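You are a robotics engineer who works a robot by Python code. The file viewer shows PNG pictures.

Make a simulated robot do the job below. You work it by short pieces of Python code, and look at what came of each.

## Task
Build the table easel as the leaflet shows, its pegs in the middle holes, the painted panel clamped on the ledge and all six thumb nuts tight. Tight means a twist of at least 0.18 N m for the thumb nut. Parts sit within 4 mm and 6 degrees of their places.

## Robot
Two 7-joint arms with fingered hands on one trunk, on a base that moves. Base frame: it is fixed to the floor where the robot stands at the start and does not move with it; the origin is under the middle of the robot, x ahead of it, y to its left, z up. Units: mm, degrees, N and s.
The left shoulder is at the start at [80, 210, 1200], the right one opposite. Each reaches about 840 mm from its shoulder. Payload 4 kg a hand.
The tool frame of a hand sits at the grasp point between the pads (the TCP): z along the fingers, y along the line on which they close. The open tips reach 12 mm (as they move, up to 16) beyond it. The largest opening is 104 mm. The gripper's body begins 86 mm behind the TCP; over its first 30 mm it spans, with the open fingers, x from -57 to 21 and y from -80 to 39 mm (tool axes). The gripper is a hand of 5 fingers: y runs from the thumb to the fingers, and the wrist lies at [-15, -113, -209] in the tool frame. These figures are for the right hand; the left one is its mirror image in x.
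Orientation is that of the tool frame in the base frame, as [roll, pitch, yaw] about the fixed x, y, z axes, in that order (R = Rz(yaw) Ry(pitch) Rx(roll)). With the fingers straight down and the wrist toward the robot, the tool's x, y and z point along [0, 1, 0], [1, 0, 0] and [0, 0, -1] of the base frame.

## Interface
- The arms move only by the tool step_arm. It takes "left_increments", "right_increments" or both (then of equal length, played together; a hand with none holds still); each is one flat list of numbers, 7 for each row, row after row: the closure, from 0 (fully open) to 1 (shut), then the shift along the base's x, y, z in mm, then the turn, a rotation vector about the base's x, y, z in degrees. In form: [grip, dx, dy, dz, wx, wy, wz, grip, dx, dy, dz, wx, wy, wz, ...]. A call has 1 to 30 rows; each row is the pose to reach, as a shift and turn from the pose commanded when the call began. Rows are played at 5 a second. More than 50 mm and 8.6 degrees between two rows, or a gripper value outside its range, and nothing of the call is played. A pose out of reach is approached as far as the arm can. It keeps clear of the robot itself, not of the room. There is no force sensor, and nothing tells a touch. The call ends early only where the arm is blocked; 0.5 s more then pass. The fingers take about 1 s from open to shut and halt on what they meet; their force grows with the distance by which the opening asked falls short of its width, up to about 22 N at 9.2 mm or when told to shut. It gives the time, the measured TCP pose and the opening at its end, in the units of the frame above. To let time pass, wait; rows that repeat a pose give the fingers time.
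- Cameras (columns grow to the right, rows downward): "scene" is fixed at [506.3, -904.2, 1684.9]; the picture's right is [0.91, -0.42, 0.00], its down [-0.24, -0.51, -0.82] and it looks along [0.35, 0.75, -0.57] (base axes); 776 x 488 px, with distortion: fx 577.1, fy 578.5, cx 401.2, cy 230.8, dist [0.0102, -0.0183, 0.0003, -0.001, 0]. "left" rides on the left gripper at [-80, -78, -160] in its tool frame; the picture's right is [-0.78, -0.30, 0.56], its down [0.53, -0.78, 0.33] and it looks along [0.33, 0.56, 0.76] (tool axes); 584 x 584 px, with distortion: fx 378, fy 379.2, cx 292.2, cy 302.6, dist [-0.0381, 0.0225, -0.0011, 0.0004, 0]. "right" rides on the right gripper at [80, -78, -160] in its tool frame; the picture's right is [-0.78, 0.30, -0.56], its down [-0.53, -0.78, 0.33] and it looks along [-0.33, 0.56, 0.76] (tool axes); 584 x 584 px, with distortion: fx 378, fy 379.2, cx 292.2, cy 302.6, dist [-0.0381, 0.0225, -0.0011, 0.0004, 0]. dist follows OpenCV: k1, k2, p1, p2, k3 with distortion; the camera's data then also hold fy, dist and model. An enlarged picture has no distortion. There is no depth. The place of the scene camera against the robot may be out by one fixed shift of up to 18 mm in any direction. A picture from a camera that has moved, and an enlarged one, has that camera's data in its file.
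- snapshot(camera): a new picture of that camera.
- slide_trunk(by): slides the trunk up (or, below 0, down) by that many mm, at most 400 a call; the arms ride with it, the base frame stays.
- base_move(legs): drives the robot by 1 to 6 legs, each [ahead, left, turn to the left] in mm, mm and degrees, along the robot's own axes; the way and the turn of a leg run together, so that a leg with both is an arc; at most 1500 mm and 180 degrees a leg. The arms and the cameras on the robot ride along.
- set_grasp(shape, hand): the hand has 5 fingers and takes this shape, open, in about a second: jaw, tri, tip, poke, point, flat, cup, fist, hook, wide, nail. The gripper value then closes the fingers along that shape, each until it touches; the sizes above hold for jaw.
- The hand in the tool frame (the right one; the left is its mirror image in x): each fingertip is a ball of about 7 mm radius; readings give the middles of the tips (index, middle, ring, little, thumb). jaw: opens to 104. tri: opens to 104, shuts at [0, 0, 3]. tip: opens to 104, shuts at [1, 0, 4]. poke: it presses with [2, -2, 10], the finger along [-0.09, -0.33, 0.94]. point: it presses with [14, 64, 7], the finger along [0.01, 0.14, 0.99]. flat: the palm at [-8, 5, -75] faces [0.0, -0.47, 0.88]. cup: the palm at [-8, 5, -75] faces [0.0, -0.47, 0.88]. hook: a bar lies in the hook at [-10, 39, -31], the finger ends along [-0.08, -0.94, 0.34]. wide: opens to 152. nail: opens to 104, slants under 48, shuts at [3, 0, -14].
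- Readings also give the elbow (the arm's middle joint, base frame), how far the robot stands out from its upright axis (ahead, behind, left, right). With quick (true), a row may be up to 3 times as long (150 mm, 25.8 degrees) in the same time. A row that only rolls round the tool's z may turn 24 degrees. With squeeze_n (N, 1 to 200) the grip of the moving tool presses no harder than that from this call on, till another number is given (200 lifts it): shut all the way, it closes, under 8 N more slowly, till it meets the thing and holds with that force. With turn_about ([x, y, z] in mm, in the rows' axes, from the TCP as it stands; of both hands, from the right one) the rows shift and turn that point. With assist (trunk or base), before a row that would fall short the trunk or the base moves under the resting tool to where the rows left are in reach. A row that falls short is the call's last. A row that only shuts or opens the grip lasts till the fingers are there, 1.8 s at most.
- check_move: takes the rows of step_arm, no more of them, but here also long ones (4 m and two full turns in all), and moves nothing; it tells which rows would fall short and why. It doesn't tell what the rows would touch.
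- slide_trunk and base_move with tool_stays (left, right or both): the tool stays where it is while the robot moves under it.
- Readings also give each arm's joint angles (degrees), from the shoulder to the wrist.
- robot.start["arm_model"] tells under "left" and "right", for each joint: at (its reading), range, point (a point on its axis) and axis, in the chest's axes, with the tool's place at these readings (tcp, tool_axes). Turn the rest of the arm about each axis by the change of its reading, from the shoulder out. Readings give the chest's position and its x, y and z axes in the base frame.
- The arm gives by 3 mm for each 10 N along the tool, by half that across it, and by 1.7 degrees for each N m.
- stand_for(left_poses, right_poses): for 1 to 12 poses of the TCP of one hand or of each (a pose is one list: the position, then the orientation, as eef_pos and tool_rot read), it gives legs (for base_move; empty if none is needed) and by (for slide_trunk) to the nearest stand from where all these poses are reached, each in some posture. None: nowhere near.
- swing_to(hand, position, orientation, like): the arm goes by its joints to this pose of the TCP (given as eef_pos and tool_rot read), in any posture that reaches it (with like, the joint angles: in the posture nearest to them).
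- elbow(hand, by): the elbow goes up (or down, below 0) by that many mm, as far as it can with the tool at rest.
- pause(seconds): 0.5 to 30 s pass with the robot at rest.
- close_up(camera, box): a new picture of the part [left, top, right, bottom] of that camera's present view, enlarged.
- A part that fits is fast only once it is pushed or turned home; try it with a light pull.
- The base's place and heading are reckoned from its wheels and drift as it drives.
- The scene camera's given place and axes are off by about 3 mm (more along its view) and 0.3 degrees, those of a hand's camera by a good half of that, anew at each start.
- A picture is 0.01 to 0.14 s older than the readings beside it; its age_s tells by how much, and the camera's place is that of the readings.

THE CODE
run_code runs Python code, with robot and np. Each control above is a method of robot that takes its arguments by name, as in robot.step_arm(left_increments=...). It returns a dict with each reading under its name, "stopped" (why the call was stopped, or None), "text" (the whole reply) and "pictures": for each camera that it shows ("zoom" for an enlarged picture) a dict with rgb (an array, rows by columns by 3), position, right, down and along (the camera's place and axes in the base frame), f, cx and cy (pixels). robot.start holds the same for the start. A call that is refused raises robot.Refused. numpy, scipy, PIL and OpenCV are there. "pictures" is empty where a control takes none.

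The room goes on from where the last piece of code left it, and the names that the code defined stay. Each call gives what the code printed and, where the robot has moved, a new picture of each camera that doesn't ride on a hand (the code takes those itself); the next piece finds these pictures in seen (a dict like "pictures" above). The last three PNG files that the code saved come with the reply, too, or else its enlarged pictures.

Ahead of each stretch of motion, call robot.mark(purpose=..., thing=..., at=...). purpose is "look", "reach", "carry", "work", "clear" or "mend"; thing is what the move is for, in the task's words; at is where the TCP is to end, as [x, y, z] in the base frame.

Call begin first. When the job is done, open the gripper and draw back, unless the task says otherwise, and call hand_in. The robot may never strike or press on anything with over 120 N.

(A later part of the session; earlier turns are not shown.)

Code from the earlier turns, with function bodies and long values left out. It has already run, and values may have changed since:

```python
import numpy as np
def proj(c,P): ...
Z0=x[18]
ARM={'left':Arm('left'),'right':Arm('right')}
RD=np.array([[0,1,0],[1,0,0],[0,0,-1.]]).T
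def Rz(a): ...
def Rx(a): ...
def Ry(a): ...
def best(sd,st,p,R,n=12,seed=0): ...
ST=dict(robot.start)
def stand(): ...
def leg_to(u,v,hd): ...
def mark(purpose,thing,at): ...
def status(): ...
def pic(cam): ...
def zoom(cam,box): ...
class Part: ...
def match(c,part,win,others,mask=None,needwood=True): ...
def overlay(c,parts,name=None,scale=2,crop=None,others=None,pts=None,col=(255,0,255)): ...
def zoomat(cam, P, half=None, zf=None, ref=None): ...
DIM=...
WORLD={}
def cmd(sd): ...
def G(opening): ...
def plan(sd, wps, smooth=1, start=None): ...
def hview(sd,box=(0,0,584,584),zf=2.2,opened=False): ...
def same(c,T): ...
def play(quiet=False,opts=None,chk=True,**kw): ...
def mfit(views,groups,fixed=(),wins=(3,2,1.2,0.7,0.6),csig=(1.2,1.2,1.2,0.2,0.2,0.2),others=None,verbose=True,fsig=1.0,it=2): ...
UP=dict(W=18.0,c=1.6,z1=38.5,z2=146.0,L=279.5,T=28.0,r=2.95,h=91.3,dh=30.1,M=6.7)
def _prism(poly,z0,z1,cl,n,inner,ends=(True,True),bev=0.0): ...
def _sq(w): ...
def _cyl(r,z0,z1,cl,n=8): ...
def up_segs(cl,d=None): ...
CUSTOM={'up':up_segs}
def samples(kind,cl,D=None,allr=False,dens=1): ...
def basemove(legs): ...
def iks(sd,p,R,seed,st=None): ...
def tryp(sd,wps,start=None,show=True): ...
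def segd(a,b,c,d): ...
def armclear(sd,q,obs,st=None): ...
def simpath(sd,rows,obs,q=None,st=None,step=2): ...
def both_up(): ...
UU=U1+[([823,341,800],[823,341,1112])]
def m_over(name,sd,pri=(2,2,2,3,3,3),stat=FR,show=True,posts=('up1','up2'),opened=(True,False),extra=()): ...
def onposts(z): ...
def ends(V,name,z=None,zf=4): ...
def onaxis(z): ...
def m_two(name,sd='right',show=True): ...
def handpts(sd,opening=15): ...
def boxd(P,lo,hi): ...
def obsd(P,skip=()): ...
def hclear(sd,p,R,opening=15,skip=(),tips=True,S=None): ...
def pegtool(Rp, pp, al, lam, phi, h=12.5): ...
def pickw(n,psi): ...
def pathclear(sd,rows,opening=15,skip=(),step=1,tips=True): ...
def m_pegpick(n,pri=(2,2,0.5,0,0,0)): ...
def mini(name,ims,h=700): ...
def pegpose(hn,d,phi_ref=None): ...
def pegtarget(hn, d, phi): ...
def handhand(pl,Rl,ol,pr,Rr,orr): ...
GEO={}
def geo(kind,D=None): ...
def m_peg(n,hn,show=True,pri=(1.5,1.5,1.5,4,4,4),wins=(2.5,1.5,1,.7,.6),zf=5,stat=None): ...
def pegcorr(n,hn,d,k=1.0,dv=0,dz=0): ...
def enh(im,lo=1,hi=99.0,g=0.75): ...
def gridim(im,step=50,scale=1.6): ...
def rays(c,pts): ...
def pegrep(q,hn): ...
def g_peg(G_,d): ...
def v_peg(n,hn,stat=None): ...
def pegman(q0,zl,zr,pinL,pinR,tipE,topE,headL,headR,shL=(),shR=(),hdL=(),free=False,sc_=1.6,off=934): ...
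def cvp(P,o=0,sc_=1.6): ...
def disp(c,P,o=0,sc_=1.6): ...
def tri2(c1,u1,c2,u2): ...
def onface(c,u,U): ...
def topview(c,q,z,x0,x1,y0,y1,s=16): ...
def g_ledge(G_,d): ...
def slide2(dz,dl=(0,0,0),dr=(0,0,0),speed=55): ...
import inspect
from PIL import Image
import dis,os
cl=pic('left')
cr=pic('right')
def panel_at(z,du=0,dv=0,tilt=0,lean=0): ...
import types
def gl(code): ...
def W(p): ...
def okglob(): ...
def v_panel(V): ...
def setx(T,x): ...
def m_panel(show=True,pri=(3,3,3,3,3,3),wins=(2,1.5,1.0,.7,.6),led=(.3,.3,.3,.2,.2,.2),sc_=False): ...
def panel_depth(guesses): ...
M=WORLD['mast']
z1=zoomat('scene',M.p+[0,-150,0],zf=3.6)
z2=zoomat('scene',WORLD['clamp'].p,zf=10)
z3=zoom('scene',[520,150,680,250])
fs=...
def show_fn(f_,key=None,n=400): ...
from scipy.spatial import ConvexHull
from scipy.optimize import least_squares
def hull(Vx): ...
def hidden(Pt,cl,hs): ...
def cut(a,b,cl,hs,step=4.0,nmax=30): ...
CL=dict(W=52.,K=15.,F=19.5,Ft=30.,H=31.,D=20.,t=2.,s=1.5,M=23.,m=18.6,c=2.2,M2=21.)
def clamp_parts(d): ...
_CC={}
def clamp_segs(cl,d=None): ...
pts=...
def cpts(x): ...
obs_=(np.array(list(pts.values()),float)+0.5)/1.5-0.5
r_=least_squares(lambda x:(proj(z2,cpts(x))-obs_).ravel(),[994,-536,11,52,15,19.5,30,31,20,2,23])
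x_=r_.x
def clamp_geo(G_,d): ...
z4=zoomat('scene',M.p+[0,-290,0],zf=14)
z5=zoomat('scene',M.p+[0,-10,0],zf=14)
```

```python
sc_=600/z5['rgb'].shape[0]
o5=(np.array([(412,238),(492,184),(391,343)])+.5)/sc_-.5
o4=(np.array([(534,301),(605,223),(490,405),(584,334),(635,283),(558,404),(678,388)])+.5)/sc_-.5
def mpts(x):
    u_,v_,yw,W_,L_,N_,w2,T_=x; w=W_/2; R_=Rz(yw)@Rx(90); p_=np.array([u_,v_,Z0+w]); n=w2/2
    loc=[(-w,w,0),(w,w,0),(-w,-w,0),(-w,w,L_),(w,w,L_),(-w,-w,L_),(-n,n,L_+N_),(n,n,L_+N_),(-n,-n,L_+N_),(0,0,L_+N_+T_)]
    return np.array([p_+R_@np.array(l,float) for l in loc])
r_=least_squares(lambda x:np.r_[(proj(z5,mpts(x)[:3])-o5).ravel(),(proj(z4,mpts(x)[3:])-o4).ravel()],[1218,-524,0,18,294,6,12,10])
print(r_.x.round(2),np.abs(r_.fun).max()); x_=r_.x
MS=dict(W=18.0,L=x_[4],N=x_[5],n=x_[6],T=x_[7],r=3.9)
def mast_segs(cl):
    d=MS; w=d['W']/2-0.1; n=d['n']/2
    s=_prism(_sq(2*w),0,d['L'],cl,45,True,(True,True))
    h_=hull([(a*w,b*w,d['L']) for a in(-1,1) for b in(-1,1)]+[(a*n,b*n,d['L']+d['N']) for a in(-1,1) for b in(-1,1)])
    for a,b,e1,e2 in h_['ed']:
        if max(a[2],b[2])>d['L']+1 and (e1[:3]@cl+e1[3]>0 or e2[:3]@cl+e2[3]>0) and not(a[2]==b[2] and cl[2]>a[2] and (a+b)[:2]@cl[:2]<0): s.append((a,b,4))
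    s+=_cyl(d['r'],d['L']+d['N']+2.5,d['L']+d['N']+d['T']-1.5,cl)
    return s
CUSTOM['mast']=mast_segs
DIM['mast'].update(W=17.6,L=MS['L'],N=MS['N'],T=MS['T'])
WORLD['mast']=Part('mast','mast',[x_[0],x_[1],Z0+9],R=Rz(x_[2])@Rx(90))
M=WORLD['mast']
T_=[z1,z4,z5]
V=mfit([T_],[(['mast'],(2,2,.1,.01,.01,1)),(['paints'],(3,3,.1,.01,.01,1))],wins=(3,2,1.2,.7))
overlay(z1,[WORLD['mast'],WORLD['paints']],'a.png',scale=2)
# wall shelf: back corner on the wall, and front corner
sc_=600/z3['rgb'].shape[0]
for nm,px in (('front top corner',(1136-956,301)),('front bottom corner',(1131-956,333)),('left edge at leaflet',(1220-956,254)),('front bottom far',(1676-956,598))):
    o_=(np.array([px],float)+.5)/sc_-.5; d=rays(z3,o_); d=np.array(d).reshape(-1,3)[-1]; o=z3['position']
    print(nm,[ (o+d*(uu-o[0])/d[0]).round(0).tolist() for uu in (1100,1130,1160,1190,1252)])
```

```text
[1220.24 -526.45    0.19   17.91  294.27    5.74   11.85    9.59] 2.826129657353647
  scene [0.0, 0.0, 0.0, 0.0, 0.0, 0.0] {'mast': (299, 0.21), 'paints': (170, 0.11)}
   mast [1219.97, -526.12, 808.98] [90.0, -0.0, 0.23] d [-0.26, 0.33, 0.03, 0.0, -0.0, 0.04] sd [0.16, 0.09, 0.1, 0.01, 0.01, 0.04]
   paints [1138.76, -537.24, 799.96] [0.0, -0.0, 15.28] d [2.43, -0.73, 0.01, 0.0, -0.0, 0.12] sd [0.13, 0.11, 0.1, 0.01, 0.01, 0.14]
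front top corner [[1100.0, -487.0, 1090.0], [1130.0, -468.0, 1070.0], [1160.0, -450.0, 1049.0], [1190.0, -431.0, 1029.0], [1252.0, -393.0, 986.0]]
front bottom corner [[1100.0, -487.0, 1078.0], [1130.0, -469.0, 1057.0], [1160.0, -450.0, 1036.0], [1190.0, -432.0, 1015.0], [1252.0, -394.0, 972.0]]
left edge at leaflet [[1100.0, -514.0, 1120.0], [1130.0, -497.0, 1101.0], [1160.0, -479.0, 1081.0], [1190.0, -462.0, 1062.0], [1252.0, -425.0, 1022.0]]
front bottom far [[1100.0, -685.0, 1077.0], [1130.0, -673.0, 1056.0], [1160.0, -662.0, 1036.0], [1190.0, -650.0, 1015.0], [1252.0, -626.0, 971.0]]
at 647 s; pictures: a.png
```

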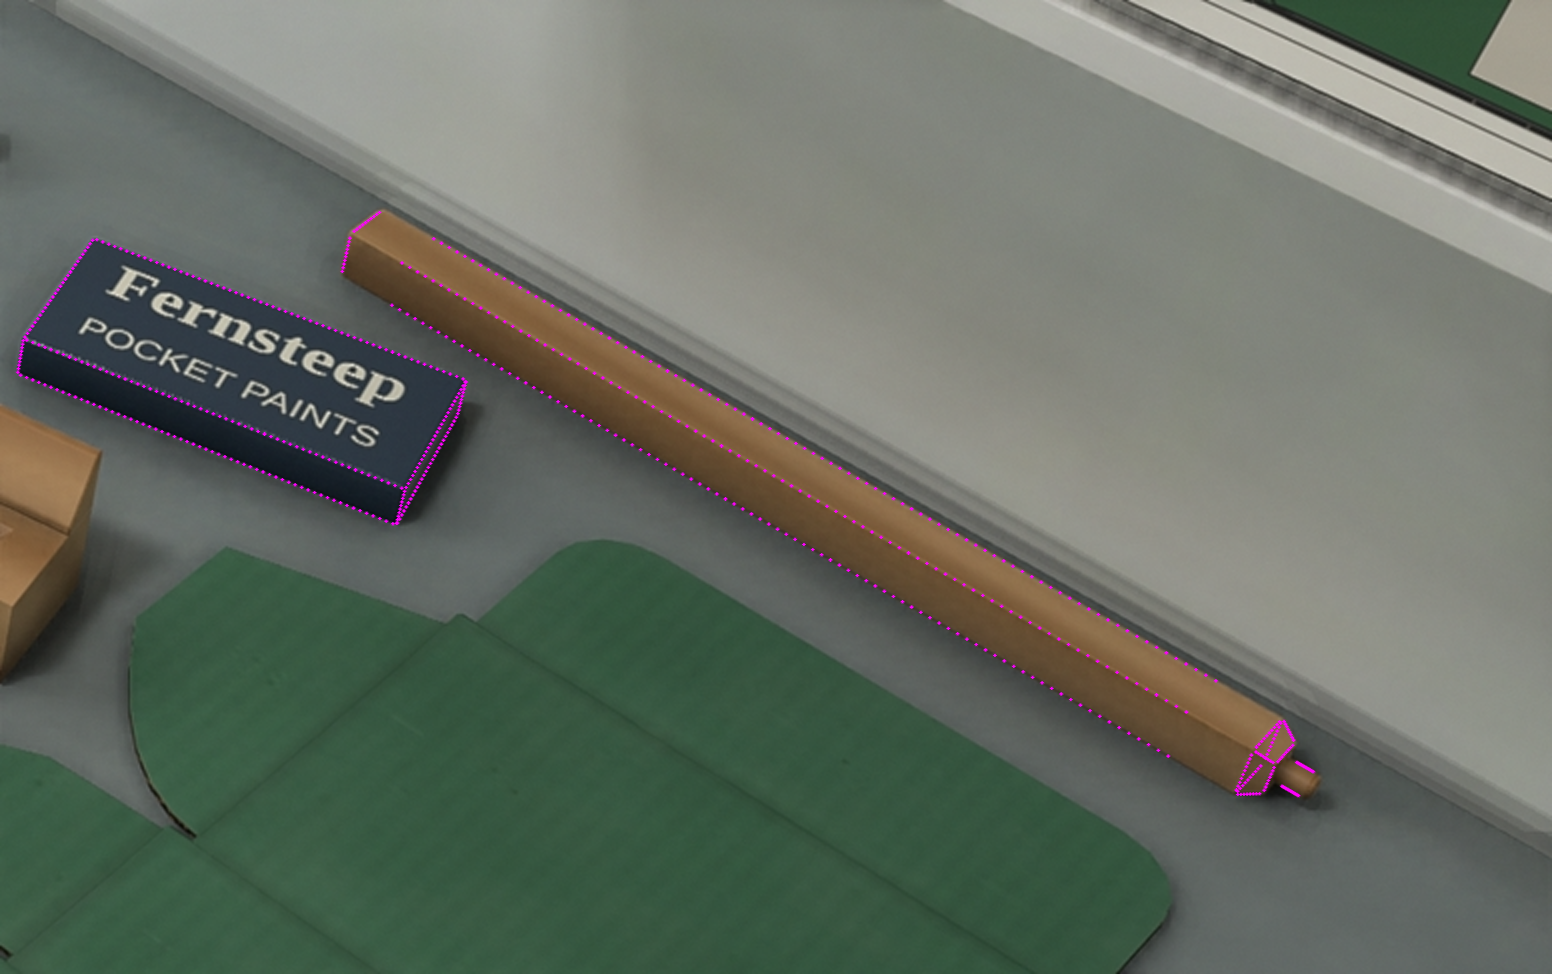

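```python
for nm,px in (('strip lower edge',(1900-956,392)),('strip lower edge',(1500-956,158)),('strip upper',(1900-956,368))):
    o_=(np.array([px],float)+.5)/(600/487)-.5; d=np.array(rays(z4,o_)).reshape(-1,3)[-1]; o=z4['position']
    print(nm,(o+d*(Z0-o[2])/d[2]).round(1))
pr,Rr=cmd('right'); pl,Rl=cmd('left')
wr=[(pr+[0,0,35],Rr,G(34),120,40),(np.array([803,258,1125.]),RD,G(34),220,40),(np.array([800,170,1145.]),Rz(-5)@RD,G(34),250,40),(np.array([810,0,1120.]),Rz(-20)@RD,G(34),280,45),(np.array([810,-380,1030.]),Rz(-60)@RD,G(34),280,45)]
rr=tryp('right',wr); simpath('right',rr,UU,step=3); print(pathclear('right',rr,opening=34))
RW=Ry(-16.5)@RD
wl=[(np.array([770,440,990.]),Rx(-40)@RD,G(50),150,40),(np.array([725,420,1000.]),RW,G(32),150,35)]
rl=tryp('left',wl); simpath('left',rl,UU,step=2); print(pathclear('left',rl,opening=50))
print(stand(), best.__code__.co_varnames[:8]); show_fn(best,n=200)
```

```text
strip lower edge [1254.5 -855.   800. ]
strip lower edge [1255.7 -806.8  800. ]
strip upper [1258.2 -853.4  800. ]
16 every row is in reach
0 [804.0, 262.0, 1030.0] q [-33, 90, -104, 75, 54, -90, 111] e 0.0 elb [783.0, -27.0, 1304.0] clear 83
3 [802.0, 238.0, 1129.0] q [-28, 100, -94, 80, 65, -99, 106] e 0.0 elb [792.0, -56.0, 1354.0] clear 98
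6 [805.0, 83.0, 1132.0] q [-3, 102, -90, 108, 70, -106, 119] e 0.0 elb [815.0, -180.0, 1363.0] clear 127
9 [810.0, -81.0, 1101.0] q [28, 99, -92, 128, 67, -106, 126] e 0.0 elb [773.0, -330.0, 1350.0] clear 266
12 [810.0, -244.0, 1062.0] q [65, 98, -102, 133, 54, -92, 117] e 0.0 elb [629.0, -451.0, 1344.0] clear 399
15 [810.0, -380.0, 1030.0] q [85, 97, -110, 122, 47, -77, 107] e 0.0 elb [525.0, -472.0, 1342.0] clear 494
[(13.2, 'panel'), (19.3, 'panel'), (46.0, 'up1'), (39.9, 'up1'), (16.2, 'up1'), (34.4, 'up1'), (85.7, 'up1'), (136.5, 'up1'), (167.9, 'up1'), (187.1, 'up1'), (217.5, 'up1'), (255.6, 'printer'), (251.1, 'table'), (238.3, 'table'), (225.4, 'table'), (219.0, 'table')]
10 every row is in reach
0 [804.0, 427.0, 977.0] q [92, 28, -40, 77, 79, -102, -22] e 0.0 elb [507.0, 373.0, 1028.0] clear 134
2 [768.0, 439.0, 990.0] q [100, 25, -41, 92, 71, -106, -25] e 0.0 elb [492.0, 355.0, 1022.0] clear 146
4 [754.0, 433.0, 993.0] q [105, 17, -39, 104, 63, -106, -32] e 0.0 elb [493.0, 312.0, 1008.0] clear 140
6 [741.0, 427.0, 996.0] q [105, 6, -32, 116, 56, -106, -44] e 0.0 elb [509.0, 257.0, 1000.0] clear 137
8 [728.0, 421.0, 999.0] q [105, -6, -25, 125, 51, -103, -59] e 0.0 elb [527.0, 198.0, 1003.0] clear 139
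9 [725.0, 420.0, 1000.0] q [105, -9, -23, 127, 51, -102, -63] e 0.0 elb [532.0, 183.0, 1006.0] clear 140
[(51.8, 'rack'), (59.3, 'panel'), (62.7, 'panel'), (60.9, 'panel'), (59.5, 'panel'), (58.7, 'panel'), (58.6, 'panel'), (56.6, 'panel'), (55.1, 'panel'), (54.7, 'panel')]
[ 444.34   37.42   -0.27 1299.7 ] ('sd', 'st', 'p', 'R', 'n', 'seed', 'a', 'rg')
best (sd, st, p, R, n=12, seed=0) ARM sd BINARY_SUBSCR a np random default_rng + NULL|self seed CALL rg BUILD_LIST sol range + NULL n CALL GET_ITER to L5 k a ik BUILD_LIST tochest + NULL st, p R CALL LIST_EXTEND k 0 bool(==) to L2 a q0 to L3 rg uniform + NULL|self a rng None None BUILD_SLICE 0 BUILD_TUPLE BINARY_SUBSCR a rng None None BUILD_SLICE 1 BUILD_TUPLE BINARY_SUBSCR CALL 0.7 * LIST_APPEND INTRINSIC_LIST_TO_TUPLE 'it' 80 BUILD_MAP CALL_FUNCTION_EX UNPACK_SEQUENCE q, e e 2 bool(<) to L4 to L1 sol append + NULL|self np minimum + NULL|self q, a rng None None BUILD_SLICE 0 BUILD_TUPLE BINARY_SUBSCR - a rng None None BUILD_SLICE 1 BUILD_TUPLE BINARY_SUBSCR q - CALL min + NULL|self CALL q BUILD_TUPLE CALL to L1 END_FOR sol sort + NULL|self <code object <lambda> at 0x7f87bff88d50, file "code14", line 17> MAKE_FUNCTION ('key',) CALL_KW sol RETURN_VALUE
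at 647 s; pictures: scene
```

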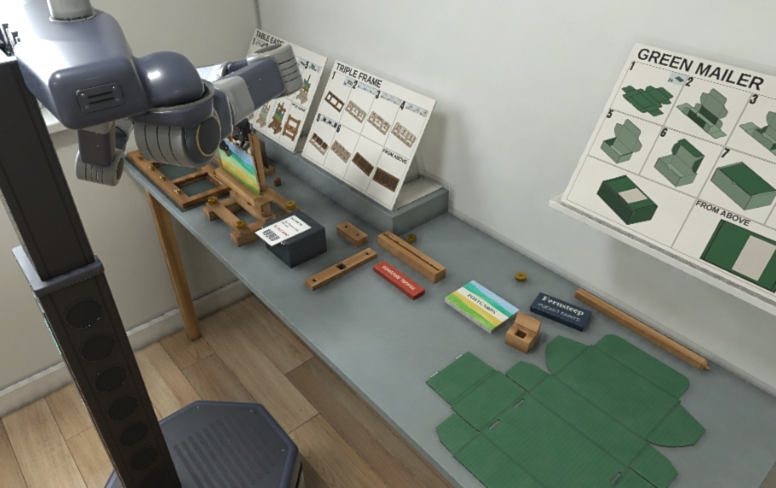

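```python
wr=[(pr+[0,0,35],Rr,G(34),120,40),(np.array([803,262,1128.]),RD,G(34),220,40),(np.array([800,180,1155.]),Rz(-5)@RD,G(34),250,40),(np.array([810,0,1130.]),Rz(-20)@RD,G(34),280,45),(np.array([810,-380,1080.]),Rz(-62)@RD,G(34),280,45)]
rr=tryp('right',wr); print(pathclear('right',rr,opening=34))
wl=[(np.array([725,400,1000.]),Rx(-45)@RD,G(32),100,30)]
rl=tryp('left',wl); simpath('left',rl,UU,step=2); print(pathclear('left',rl,opening=50)); print(pathclear('left',rl[-1:],opening=32))
mark('clear','painted panel',[810,-380,1080])
play(left=rl,right=rr)
status()
cl=pic('left'); cr=pic('right')
mini('a.png',[cl['rgb'],cr['rgb']],h=800)
```

```text
16 every row is in reach
[(13.2, 'panel'), (19.4, 'panel'), (47.8, 'up1'), (47.5, 'up1'), (24.9, 'up1'), (35.1, 'up1'), (79.9, 'up1'), (132.5, 'up1'), (176.4, 'up1'), (196.9, 'up1'), (227.9, 'up1'), (267.0, 'up1'), (287.2, 'brush'), (279.9, 'table'), (272.6, 'table'), (269.0, 'table')]
6 left hand would fall short: row 6 (row 6: joint 1, 6 at its end (1 is at the shoulder); short by 5.0 mm and 0.0 degrees; another posture of the arm reaches the last pose; with assist the robot looks for a place from which the rows
0 [805.0, 421.0, 975.0] q [91, 27, -40, 76, 80, -102, -21] e 0.0 elb [508.0, 370.0, 1027.0] clear 129
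2 [769.0, 411.0, 986.0] q [98, 23, -40, 87, 76, -108, -21] e 0.0 elb [496.0, 345.0, 1017.0] clear 128
4 [734.0, 402.0, 997.0] q [105, 19, -41, 95, 74, -113, -21] e 5.1 elb [489.0, 324.0, 1012.0] clear 135
5 [725.0, 400.0, 1000.0] q [105, 19, -40, 96, 73, -113, -21] e 14.2 elb [489.0, 324.0, 1012.0] clear 135
[(50.5, 'rack'), (41.7, 'panel'), (35.8, 'panel'), (35.8, 'panel'), (42.9, 'panel'), (47.2, 'panel')]
[(53.4, 'panel')]
left hand would fall short: row 6, 7, 8, 9, 10, 11, 12, 13, 14, 15, 16 (row 6: joint 1, 6 at its end (1 is at the shoulder); short by 5.0 mm and 0.0 degrees; another posture of the arm reaches the last pose; with assist the robot looks for a place from which the rows are in reach)
left fingertips at the last pose, as now bent (base frame): [[610.0, 593.0, 1004.0], [606.0, 605.0, 992.0], [545.0, 642.0, 1022.0], [540.0, 653.0, 1018.0], [528.0, 576.0, 998.0]]
right fingertips at the last pose, as now bent (base frame): [[901.0, -142.0, 1075.0], [889.0, -154.0, 1075.0], [859.0, -147.0, 1139.0], [849.0, -152.0, 1145.0], [865.0, -117.0, 1076.0]]
Traceback (most recent call last):
  File "code340", line 6, in <module>
    play(left=rl,right=rr)
    ~~~~^^^^^^^^^^^^^^^^^^
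  File "code30", line 8, in play
    if 'every row is in reach' not in t: print(t); raise RuntimeError('not in reach; nothing moved')
                                                   ^^^^^^^^^^^^^^^^^^^^^^^^^^^^^^^^^^^^^^^^^^^^^^^^^
RuntimeError: not in reach; nothing moved
at 647 s; pictures: scene
```

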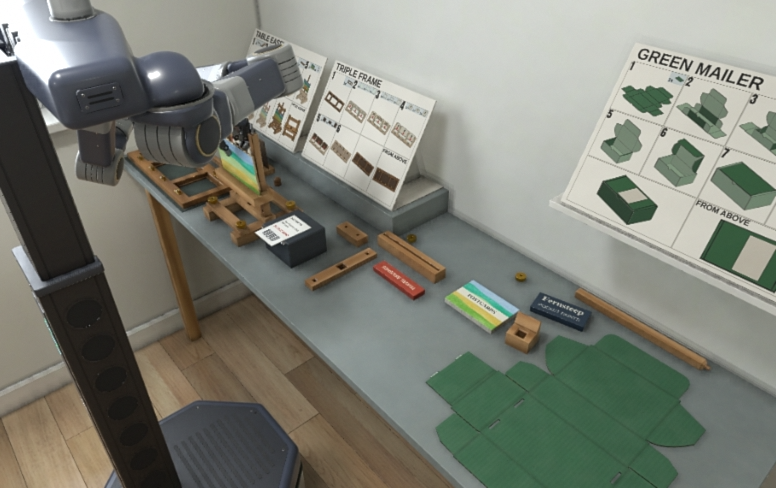

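```python
def endq(sd,rows,q=None,st=None):
    q=np.array(ST[sd+'_joint angles'],float) if q is None else np.array(q,float); rg=ARM[sd].rng; mm=1e9; em=0
    for p_,R_,g_ in rows:
        q,e=iks(sd,p_,R_,q,st); em=max(em,e); mm=min(mm,np.minimum(q-rg[:,0],rg[:,1]-q).min())
    return q,mm,em
out=[]
for v_ in (340,380,420):
  for z_ in (980,1040):
    for rx in (-35,-20,0):
      for yw in (0,-20,-40):
        R_=Rz(yw)@Rx(rx)@RD
        rows=plan('left',[(np.array([770,430,(973+z_)/2]),Rz(yw/2)@Rx((rx-55)/2)@RD,G(40),150,40),(np.array([730,v_,z_*1.]),R_,G(32),150,40)])
        q_,mm,em=endq('left',rows)
        out.append((round(mm),v_,z_,rx,yw,round(em,1),q_.round().tolist()))
for o_ in sorted(out,reverse=True)[:12]: print(o_)
```

```text
(2, 420, 1040, 0, 0, np.float64(0.0), [105.0, 15.0, -45.0, 130.0, 45.0, -111.0, -31.0])
(2, 420, 1040, 0, -20, np.float64(0.5), [105.0, 24.0, -46.0, 122.0, 60.0, -113.0, -42.0])
(2, 420, 1040, 0, -40, np.float64(2.7), [105.0, 34.0, -52.0, 114.0, 73.0, -113.0, -53.0])
(2, 420, 1040, -20, 0, np.float64(1.1), [105.0, 23.0, -41.0, 116.0, 64.0, -113.0, -21.0])
(2, 420, 1040, -20, -20, np.float64(0.1), [105.0, 34.0, -50.0, 106.0, 77.0, -113.0, -31.0])
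(2, 420, 1040, -20, -40, np.float64(0.0), [102.0, 45.0, -58.0, 98.0, 88.0, -113.0, -43.0])
(2, 420, 1040, -35, 0, np.float64(5.2), [105.0, 26.0, -41.0, 104.0, 75.0, -113.0, -16.0])
(2, 420, 1040, -35, -20, np.float64(0.0), [104.0, 39.0, -53.0, 94.0, 88.0, -113.0, -26.0])
(2, 420, 1040, -35, -40, np.float64(0.0), [98.0, 51.0, -64.0, 85.0, 99.0, -113.0, -38.0])
(2, 420, 980, 0, 0, np.float64(0.0), [105.0, -1.0, -41.0, 126.0, 33.0, -104.0, -50.0])
(2, 420, 980, 0, -20, np.float64(0.0), [105.0, 9.0, -43.0, 118.0, 46.0, -111.0, -59.0])
(2, 420, 980, 0, -40, np.float64(4.9), [105.0, 20.0, -50.0, 110.0, 59.0, -113.0, -67.0])
at 647 s; pictures: none, as the robot has not moved
```

```python
st0=stand().copy(); st1=np.array([500,-745,0,1185.])
def rebase(p_,R_,sa,sb):
    D=Rz(sb[2]-sa[2]); return np.array([sb[0],sb[1],sb[3]])+D@(np.array(p_)-[sa[0],sa[1],sa[3]]),D@R_
VG=-526.1-240
for tp,tR in (([880,420,1170.],Ry(-10)@Rx(-25)@RD),([900,430,1170.],RW),([860,440,1165.],Rx(-40)@RD)):
    rows=plan('left',[(np.array([830,445,1060.]),Rx(-48)@RD,G(45),180,40),(np.array(tp),tR,G(32),180,40)])
    q1,mm,em=endq('left',rows); print('travel',tp,q1.round(),mm,em); simpath('left',rows[-1:],UU,q=q1)
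    p1,R1=rebase(tp,tR,st0,st1); print(p1.round())
    rows=plan('left',[(np.array([1080,-640,930.]),RW,G(32),250,40),(np.array([1170,VG,870.]),RW,G(30),200,40),(np.array([1216,VG,818.]),RW,G(30),100,40),(np.array([1205.5,VG,812.6]),Ry(-5)@RD,G(30),100,40)],start=(p1,R1,G(32)))
    simpath('left',rows,UU,q=q1,st=st1,step=4)
```

```text
travel [880, 420, 1170.0] [ 80.  51. -36. 101.  77. -94.   3.] 13.087998710461775 6.710209453428873e-13
0 [880.0, 420.0, 1170.0] q [80, 51, -36, 101, 77, -94, 3] e 0.0 elb [553.0, 467.0, 1099.0] clear 160
[ 934. -360. 1055.]
0 [944.0, -381.0, 1046.0] q [78, 49, -38, 105, 73, -92, 5] e 0.0 elb [610.0, -322.0, 977.0] clear 476
4 [1030.0, -544.0, 973.0] q [54, 41, -60, 113, 28, -77, 28] e 0.0 elb [674.0, -373.0, 952.0] clear 573
8 [1115.0, -690.0, 906.0] q [19, 48, -64, 86, 3, -71, 51] e 0.0 elb [775.0, -448.0, 977.0] clear 630
12 [1189.0, -766.0, 848.0] q [-2, 56, -61, 52, 2, -55, 61] e 0.0 elb [821.0, -526.0, 1010.0] clear 707
16 [1206.0, -766.0, 813.0] q [-10, 63, -56, 30, 18, -50, 48] e 0.0 elb [839.0, -566.0, 1040.0] clear 740
travel [900, 430, 1170.0] [ 79.  50. -43. 114.  55. -88.   1.] 13.104024906093215 5.686454240314291e-13
0 [900.0, 430.0, 1170.0] q [79, 50, -43, 114, 55, -88, 1] e 0.0 elb [553.0, 466.0, 1097.0] clear 158
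[ 954. -350. 1055.]
0 [963.0, -371.0, 1046.0] q [77, 49, -45, 116, 51, -87, 4] e 0.0 elb [614.0, -322.0, 977.0] clear 533
4 [1037.0, -540.0, 973.0] q [51, 41, -62, 114, 18, -80, 29] e 0.0 elb [686.0, -376.0, 955.0] clear 573
8 [1115.0, -689.0, 906.0] q [19, 47, -63, 86, 3, -71, 50] e 0.0 elb [774.0, -450.0, 975.0] clear 633
12 [1189.0, -766.0, 848.0] q [-2, 56, -60, 52, 1, -55, 60] e 0.0 elb [820.0, -527.0, 1008.0] clear 708
16 [1206.0, -766.0, 813.0] q [-10, 63, -55, 30, 17, -50, 48] e 0.0 elb [838.0, -567.0, 1039.0] clear 741
travel [860, 440, 1165.0] [  80.   54.  -34.   87.   87. -102.    6.] 12.563970324749107 7.591495538646526e-13
0 [860.0, 440.0, 1165.0] q [80, 54, -34, 87, 87, -102, 6] e 0.0 elb [555.0, 477.0, 1111.0] clear 173
[ 914. -340. 1050.]
0 [924.0, -360.0, 1043.0] q [79, 52, -36, 92, 84, -100, 7] e 0.0 elb [611.0, -312.0, 988.0] clear 411
4 [1012.0, -518.0, 979.0] q [61, 42, -56, 112, 42, -79, 24] e 0.0 elb [657.0, -361.0, 955.0] clear 566
8 [1100.0, -667.0, 917.0] q [25, 47, -66, 93, 5, -73, 49] e 0.0 elb [763.0, -429.0, 975.0] clear 612
12 [1178.0, -766.0, 861.0] q [0, 56, -62, 57, 3, -58, 61] e 0.0 elb [821.0, -518.0, 1010.0] clear 698
16 [1209.0, -766.0, 814.0] q [-9, 62, -59, 34, 14, -48, 53] e 0.0 elb [836.0, -558.0, 1034.0] clear 735
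17 [1206.0, -766.0, 813.0] q [-10, 63, -57, 30, 19, -50, 49] e 0.0 elb [840.0, -566.0, 1041.0] clear 739
at 647 s; pictures: none, as the robot has not moved
```

```python
wl=[(np.array([830,445,1060.]),Rx(-48)@RD,G(45),180,40),(np.array([900,430,1170.]),RW,G(32),180,40)]
rl=tryp('left',wl); print(pathclear('left',rl,opening=55))
print(min(handhand(a[0],a[1],50,b[0],b[1],34) if np.isscalar(handhand(a[0],a[1],50,b[0],b[1],34)) else handhand(a[0],a[1],50,b[0],b[1],34)[0] for a,b in zip(rl,rr)))
mark('clear','painted panel',[810,-380,1080])
play(left=rl,right=rr)
status()
cl=pic('left'); cr=pic('right')
mini('a.png',[cl['rgb'],cr['rgb']],h=800)
```

```text
10 every row is in reach
[(55.5, 'rack'), (67.2, 'panel'), (75.5, 'panel'), (80.9, 'panel'), (80.7, 'up2'), (80.6, 'up2'), (83.6, 'up2'), (86.3, 'up2'), (93.0, 'up2'), (97.6, 'up2')]
113.5
Traceback (most recent call last):
  File "code343", line 5, in <module>
    play(left=rl,right=rr)
    ~~~~^^^^^^^^^^^^^^^^^^
  File "code30", line 11, in play
    r=upd(robot.step_arm(**{sd+'_increments':incs(sd,rows[a:b]) for sd,rows in kw.items()},**(opts or {})))
          ~~~~~~~~~~~~~~^^^^^^^^^^^^^^^^^^^^^^^^^^^^^^^^^^^^^^^^^^^^^^^^^^^^^^^^^^^^^^^^^^^^^^^^^^^^^^^^^^
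Refused: row 6 steps farther than a row can; nothing moved
at 647 s; pictures: scene
```

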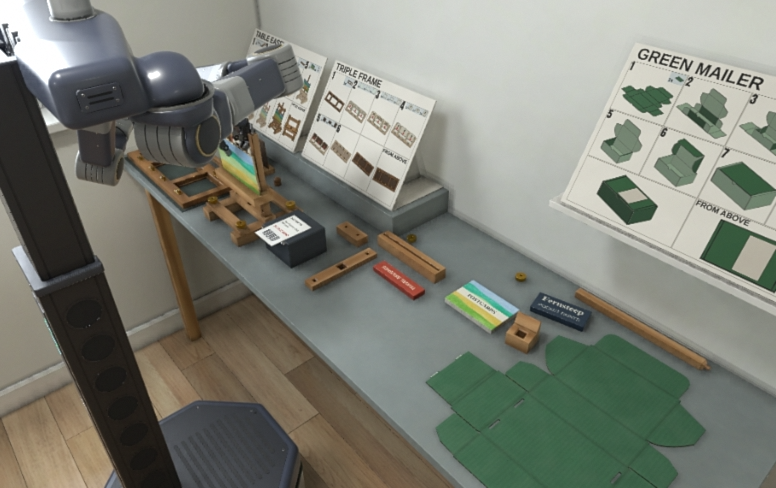

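```python
wr=[(a,b,c_,min(d_,235),40) for a,b,c_,d_,e_ in wr]
rr=plan('right',wr)
play(left=rl,right=rr)
status()
cl=pic('left'); cr=pic('right')
mini('a.png',[cl['rgb'],cr['rgb']],h=800)
```

```text
left at [900.7, 432.5, 1171.1] off [0.7, 2.5, 1.1] [0.0, 0.3, -0.47] open 33.8 q [79, 51, -42, 114, 56, -89, 0] t 652.4
right at [816.0, -382.7, 1077.7] off [6.0, -2.7, -2.3] [0.09, 0.05, -0.37] open 33.2 q [88, 98, -97, 123, 56, -86, 102] t 652.4
left [ 900.67  432.45 1171.1 ] rot [ -0.07 -16.2   -0.46] open 33.8 tri q [79, 51, -42, 114, 56, -89, 0] elb [555.0, 467.0, 1096.0]
right [ 816.01 -382.72 1077.7 ] rot [  0.05   0.09 -62.37] open 33.2 tri q [88, 98, -97, 123, 56, -86, 102] elb [516.0, -473.0, 1342.0]
stand [ 444.34   37.42   -0.27 1299.1 ] t 652.4
at 652 s; pictures: scene, a.png
```

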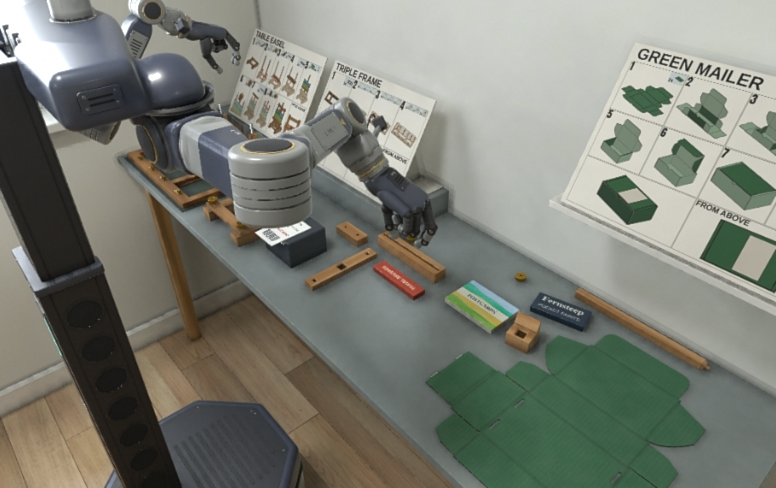

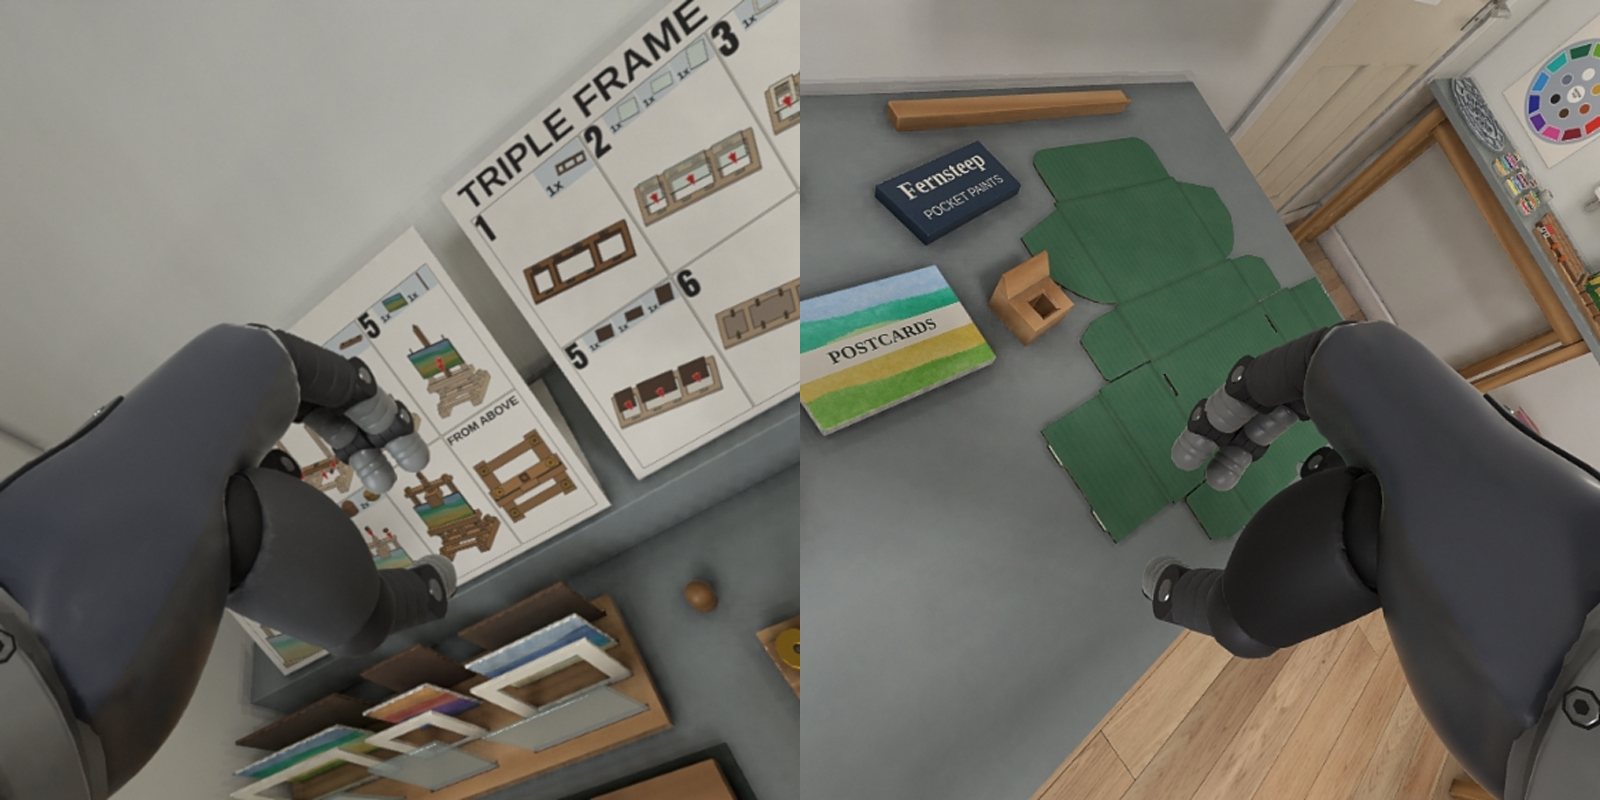

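```python
def onz(c_,px,z_):
    d=np.array(rays(c_,np.array([px],float))).reshape(-1,3)[-1]; o=c_['position']; return (o+d*(z_-o[2])/d[2]).round(0)
k_=584/800
for nm,px,zz in (('table back right',(392,82),800),('table right edge',(520,295),800),('table front edge',(300,735),800),('thing',(650,775),0),('thing z450',(650,775),450),('floor near hand',(600,640),0),('floor',(400,640),0),('floor',(500,660),0),('floor',(300,799),0),('other table leg',(500,235),0)):
    print(nm,onz(cr,np.array(px)*k_,zz))
za=zoom('right',[400,480,584,584]); zb=zoom('right',[330,80,584,334])
mini('a.png',[za['rgb'],zb['rgb']],h=700)
VR=hview('right',opened=True)
print([k for k in ST.keys()], ST.get('stands_out'), )
```

```text
table back right [1248. -998.  800.]
table right edge [ 872. -978.  800.]
table front edge [ 667. -380.  800.]
thing [ -659. -1373.     0.]
thing z450 [-111. -974.  450.]
floor near hand [ -247. -1522.     0.]
floor [ 302. -898.    0.]
floor [   28. -1128.     0.]
floor [ 238. -498.    0.]
other table leg [ 1186. -2383.     0.]
['stopped', 'text', 't', 'left_eef_pos', 'left_tool_rot', 'left_opening', 'left_shape', 'left_fingertips', 'left_joint angles', 'left_elbow', 'right_eef_pos', 'right_tool_rot', 'right_opening', 'right_shape', 'right_fingertips', 'right_joint angles', 'right_elbow', 'trunk travel left (down, up)', 'robot x, y, heading', 'stands out', 'chest position', 'chest axes', 'pictures', 'arm_model', "right joints allow a turn about the tool's z of", 'left hand out of reach, approached as far as the arm can', "left joints allow a turn about the tool's z of", 'right hand out of reach, approached as far as the arm can'] None
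at 652 s; pictures: a.png
```

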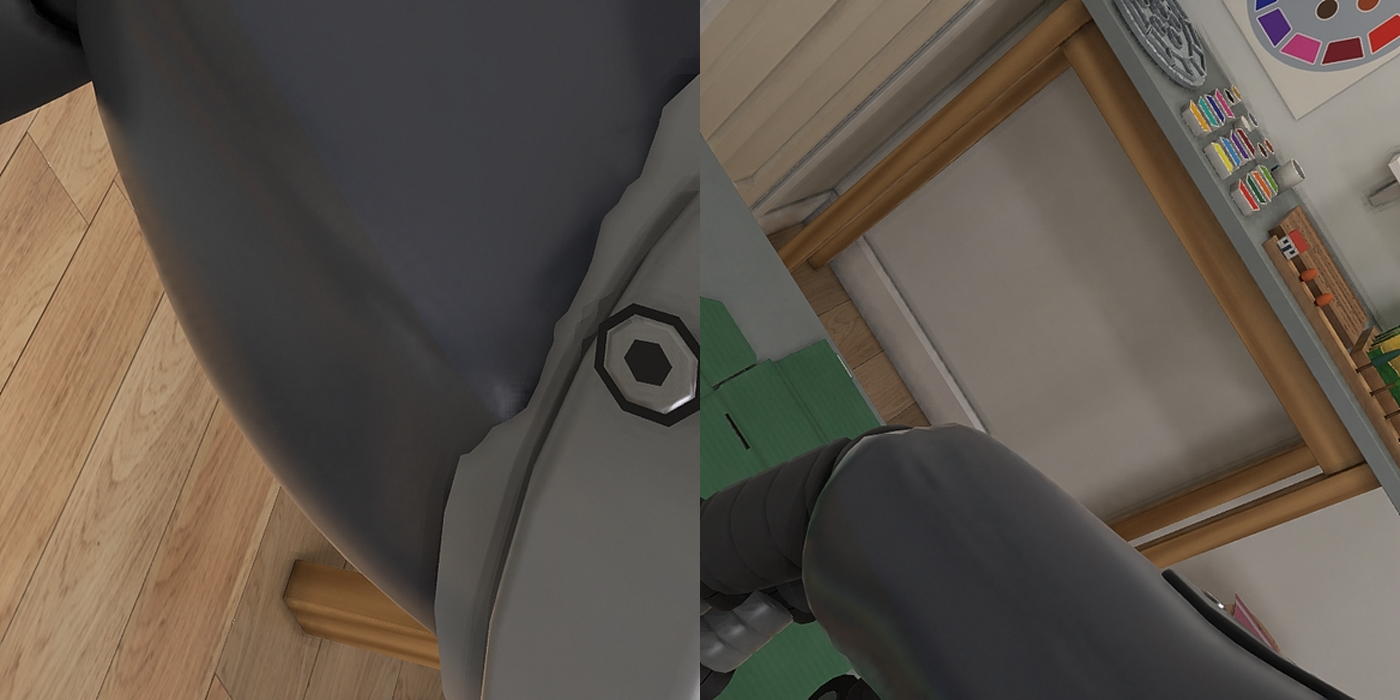

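```python
print(ST['stands out'], ST['trunk travel left (down, up)'])
cs=pic('scene')
zc=zoom('scene',[90,130,330,488]); zd=zoom('scene',[90,380,330,488])
Image.fromarray(gridim(zc['rgb']) if isinstance(gridim(zc['rgb']),np.ndarray) else np.array(gridim(zc['rgb']))).save('a.png')
Image.fromarray(np.array(gridim(zd['rgb']))).save('b.png')
print(zc['rgb'].shape, zd['rgb'].shape)
print('left leg foot',onz(cs,(194,338),0), 'table front-left corner',onz(cs,(117,160),800))
```

```text
[506.0, 270.0, 503.0, 576.0] [-676.0, 164.0]
(487, 776, 3) (487, 776, 3)
left leg foot [722. 794.   0.] table front-left corner [658. 870. 800.]
at 652 s; pictures: a.png, b.png
```

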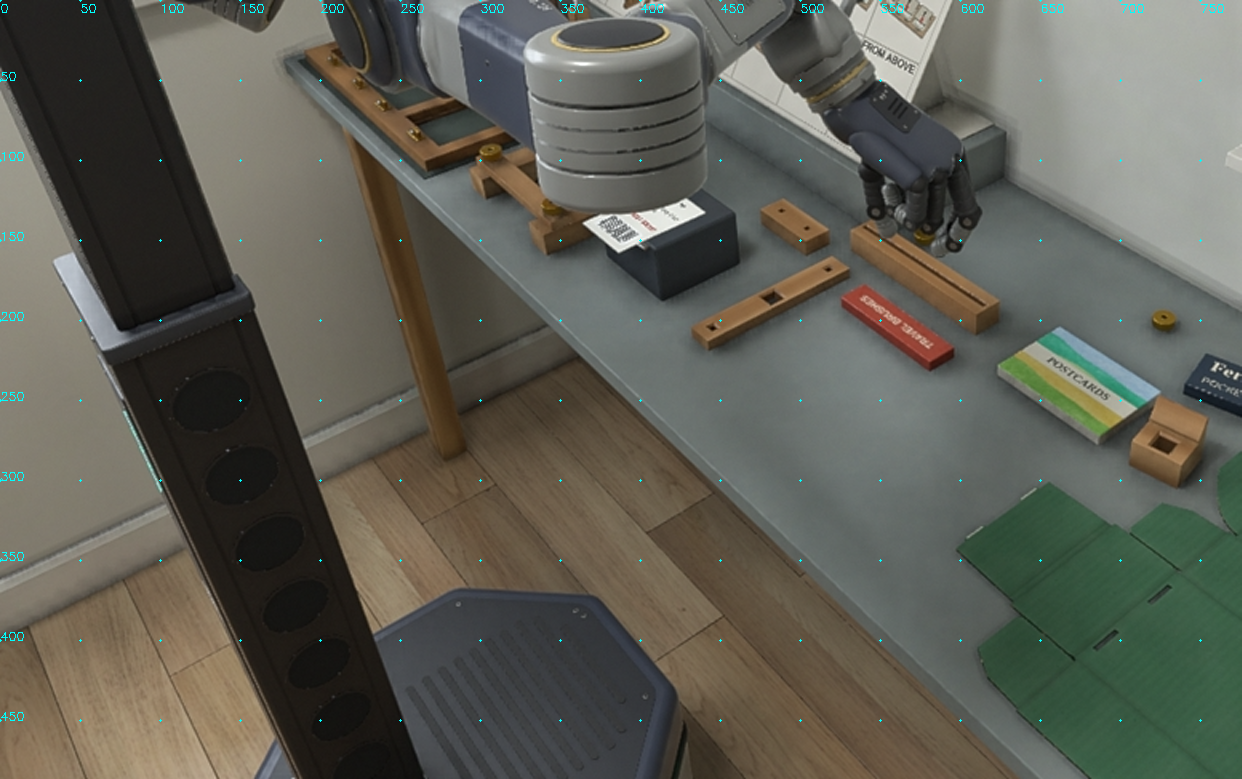

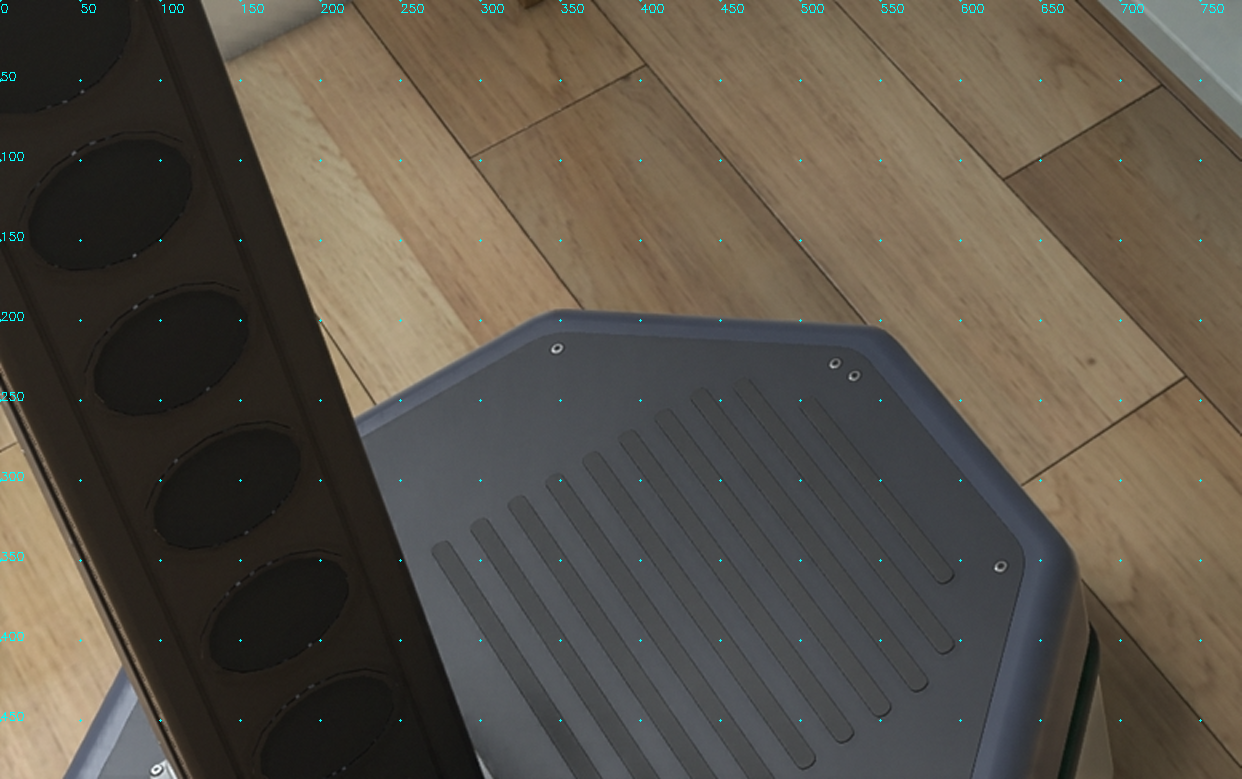

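```python
for zz in (200,250,300,350):
    print(zz,[(onz(zd,np.array(px)/1.6,zz)-[444.3,37.4,0])[:2].tolist() for px in ((550,308),(885,328),(1075,555))])
print(onz(zc,np.array((445,460))/1.6,0),onz(zc,np.array((466,450))/1.6,0),onz(zc,np.array((283,62))/1.6,800))
```

```text
200 [[107.69999999999999, 279.6], [253.7, 130.6], [253.7, -80.4]]
250 [[96.69999999999999, 234.6], [237.7, 90.6], [237.7, -113.4]]
300 [[85.69999999999999, 189.6], [222.7, 50.6], [221.7, -146.4]]
350 [[74.69999999999999, 144.6], [206.7, 10.600000000000001], [205.7, -179.4]]
[710. 785.   0.] [751. 783.   0.] [664. 877. 800.]
at 652 s; pictures: none, as the robot has not moved
```

```python
V=mfit([VR,[z1,z4,z5],[z2]],[(['mast'],(1,1,.1,.01,.01,.5)),(['paints'],(1,1,.1,.01,.01,1)),(['clamp'],(1,1,.1,.01,.01,1)),(['cards'],(3,3,.1,.01,.01,1))],csig=(3,3,3,.3,.3,.3),wins=(5,3,2,1.2,.7))
overlay(same(pic('right'),V[0]),[WORLD[n] for n in ('mast','paints','clamp','cards')],'a.png',scale=2)
VCL=V
lg=leg_to(500,-660,-12); print(lg)
st1=np.array([500,-660,-12,1170.])
p1,R1=rebase(*cmd('left'),stand(),st1); print(p1.round())
rows=plan('left',[(np.array([990,-480,930.]),RW,G(32),230,40),(np.array([1050,-680,885.]),RW,G(32),230,40),(np.array([1170,VG,860.]),RW,G(30),200,40),(np.array([1216,VG,818.]),RW,G(30),100,40),(np.array([1205.5,VG,812.6]),Ry(-5)@RD,G(30),100,40)],start=(p1,R1,G(32)))
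simpath('left',rows,UU,st=st1,step=3)
```

```text
right [-1.01, 0.06, 0.26, -0.09, 0.06, -0.17] {'mast': (305, 0.19), 'paints': (186, 0.11), 'clamp': (639, 0.22), 'cards': (179, 0.08)}
  scene [0.0, 0.0, 0.0, 0.0, 0.0, 0.0] {'mast': (298, 0.22), 'paints': (170, 0.19), 'clamp': (68, 0.07)}
  scene [0.0, 0.0, 0.0, 0.0, 0.0, 0.0] {'paints': (29, 0.06), 'clamp': (203, 0.21), 'cards': (62, 0.13)}
   mast [1219.95, -526.01, 808.98] [90.0, -0.0, 0.24] d [-0.02, 0.11, 0.0, 0.0, -0.0, 0.01] sd [0.14, 0.09, 0.09, 0.01, 0.01, 0.03]
   paints [1138.24, -537.47, 800.16] [0.0, -0.0, 15.35] d [-0.52, -0.23, 0.2, -0.0, -0.0, 0.08] sd [0.09, 0.08, 0.08, 0.01, 0.01, 0.08]
   clamp [995.77, -536.87, 831.77] [-180.0, 0.0, -168.82] d [0.44, 0.45, -0.19, -0.0, -0.0, 0.1] sd [0.09, 0.06, 0.08, 0.01, 0.01, 0.09]
   cards [1020.27, -408.11, 800.04] [-0.0, -0.0, 0.24] d [1.34, -0.92, 0.09, -0.0, -0.0, 0.11] sd [0.13, 0.08, 0.08, 0.01, 0.01, 0.07]
[130.08262608191782, -688.6843037422116, -11.734088177517807]
[1026. -368. 1041.]
0 [1021.0, -383.0, 1026.0] q [79, 46, -45, 118, 50, -88, 3] e 0.0 elb [689.0, -275.0, 954.0] clear 475
3 [993.0, -477.0, 936.0] q [79, 18, -70, 130, 9, -82, 13] e 0.0 elb [636.0, -386.0, 883.0] clear 597
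6 [1026.0, -600.0, 903.0] q [46, 26, -71, 116, -10, -84, 42] e 0.0 elb [712.0, -387.0, 897.0] clear 578
9 [1083.0, -704.0, 878.0] q [18, 40, -63, 92, -10, -82, 59] e 0.0 elb [802.0, -434.0, 935.0] clear 614
12 [1172.0, -765.0, 857.0] q [3, 53, -57, 61, -4, -68, 65] e 0.0 elb [853.0, -493.0, 983.0] clear 668
15 [1213.0, -766.0, 819.0] q [-2, 57, -56, 44, -2, -56, 65] e 0.0 elb [861.0, -516.0, 998.0] clear 678
17 [1206.0, -766.0, 813.0] q [-5, 61, -51, 37, 10, -59, 55] e 0.0 elb [870.0, -531.0, 1015.0] clear 682
at 652 s; pictures: a.png
```

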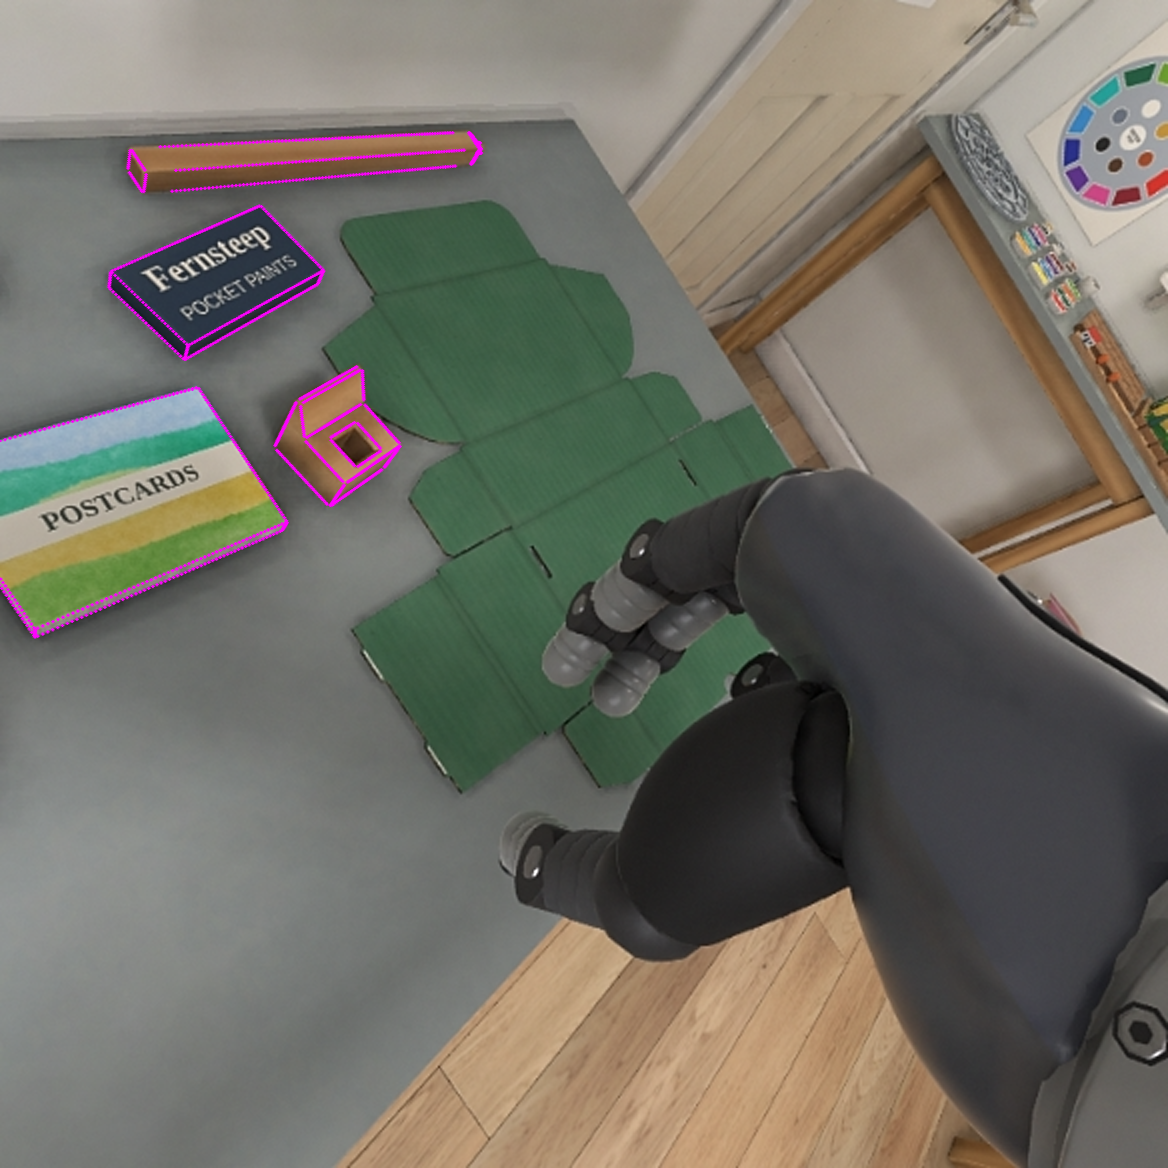

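```python
mark('reach','mast',[1205,VG,813])
basemove([lg]); status()
cl=pic('left'); cr=pic('right')
mini('a.png',[cl['rgb'],cr['rgb']],h=800)
```

```text
left at [1022.7, -347.2, 1169.9] off [-1.8, 1.5, -0.1] [0.14, 0.18, -0.67] open 33.8 q [79, 51, -42, 114, 56, -89, 0] t 656.8
right at [780.1, -1127.7, 1078.4] off [-1.5, -1.0, -1.6] [-0.03, 0.1, -0.57] open 33.2 q [88, 98, -97, 123, 56, -86, 101] t 656.8
stand [ 502.32 -647.09  -11.27 1298.5 ]
left [1022.68 -347.18 1169.9 ] rot [ -1.56 -16.25 -11.6 ] open 33.8 tri q [79, 51, -42, 114, 56, -89, 0] elb [691.0, -242.0, 1098.0]
right [  780.08 -1127.66  1078.4 ] rot [ -0.09   0.06 -73.57] open 33.2 tri q [88, 98, -97, 123, 56, -86, 101] elb [469.0, -1155.0, 1343.0]
stand [ 502.32 -647.09  -11.27 1298.5 ] t 656.8
at 657 s; pictures: scene, a.png
```

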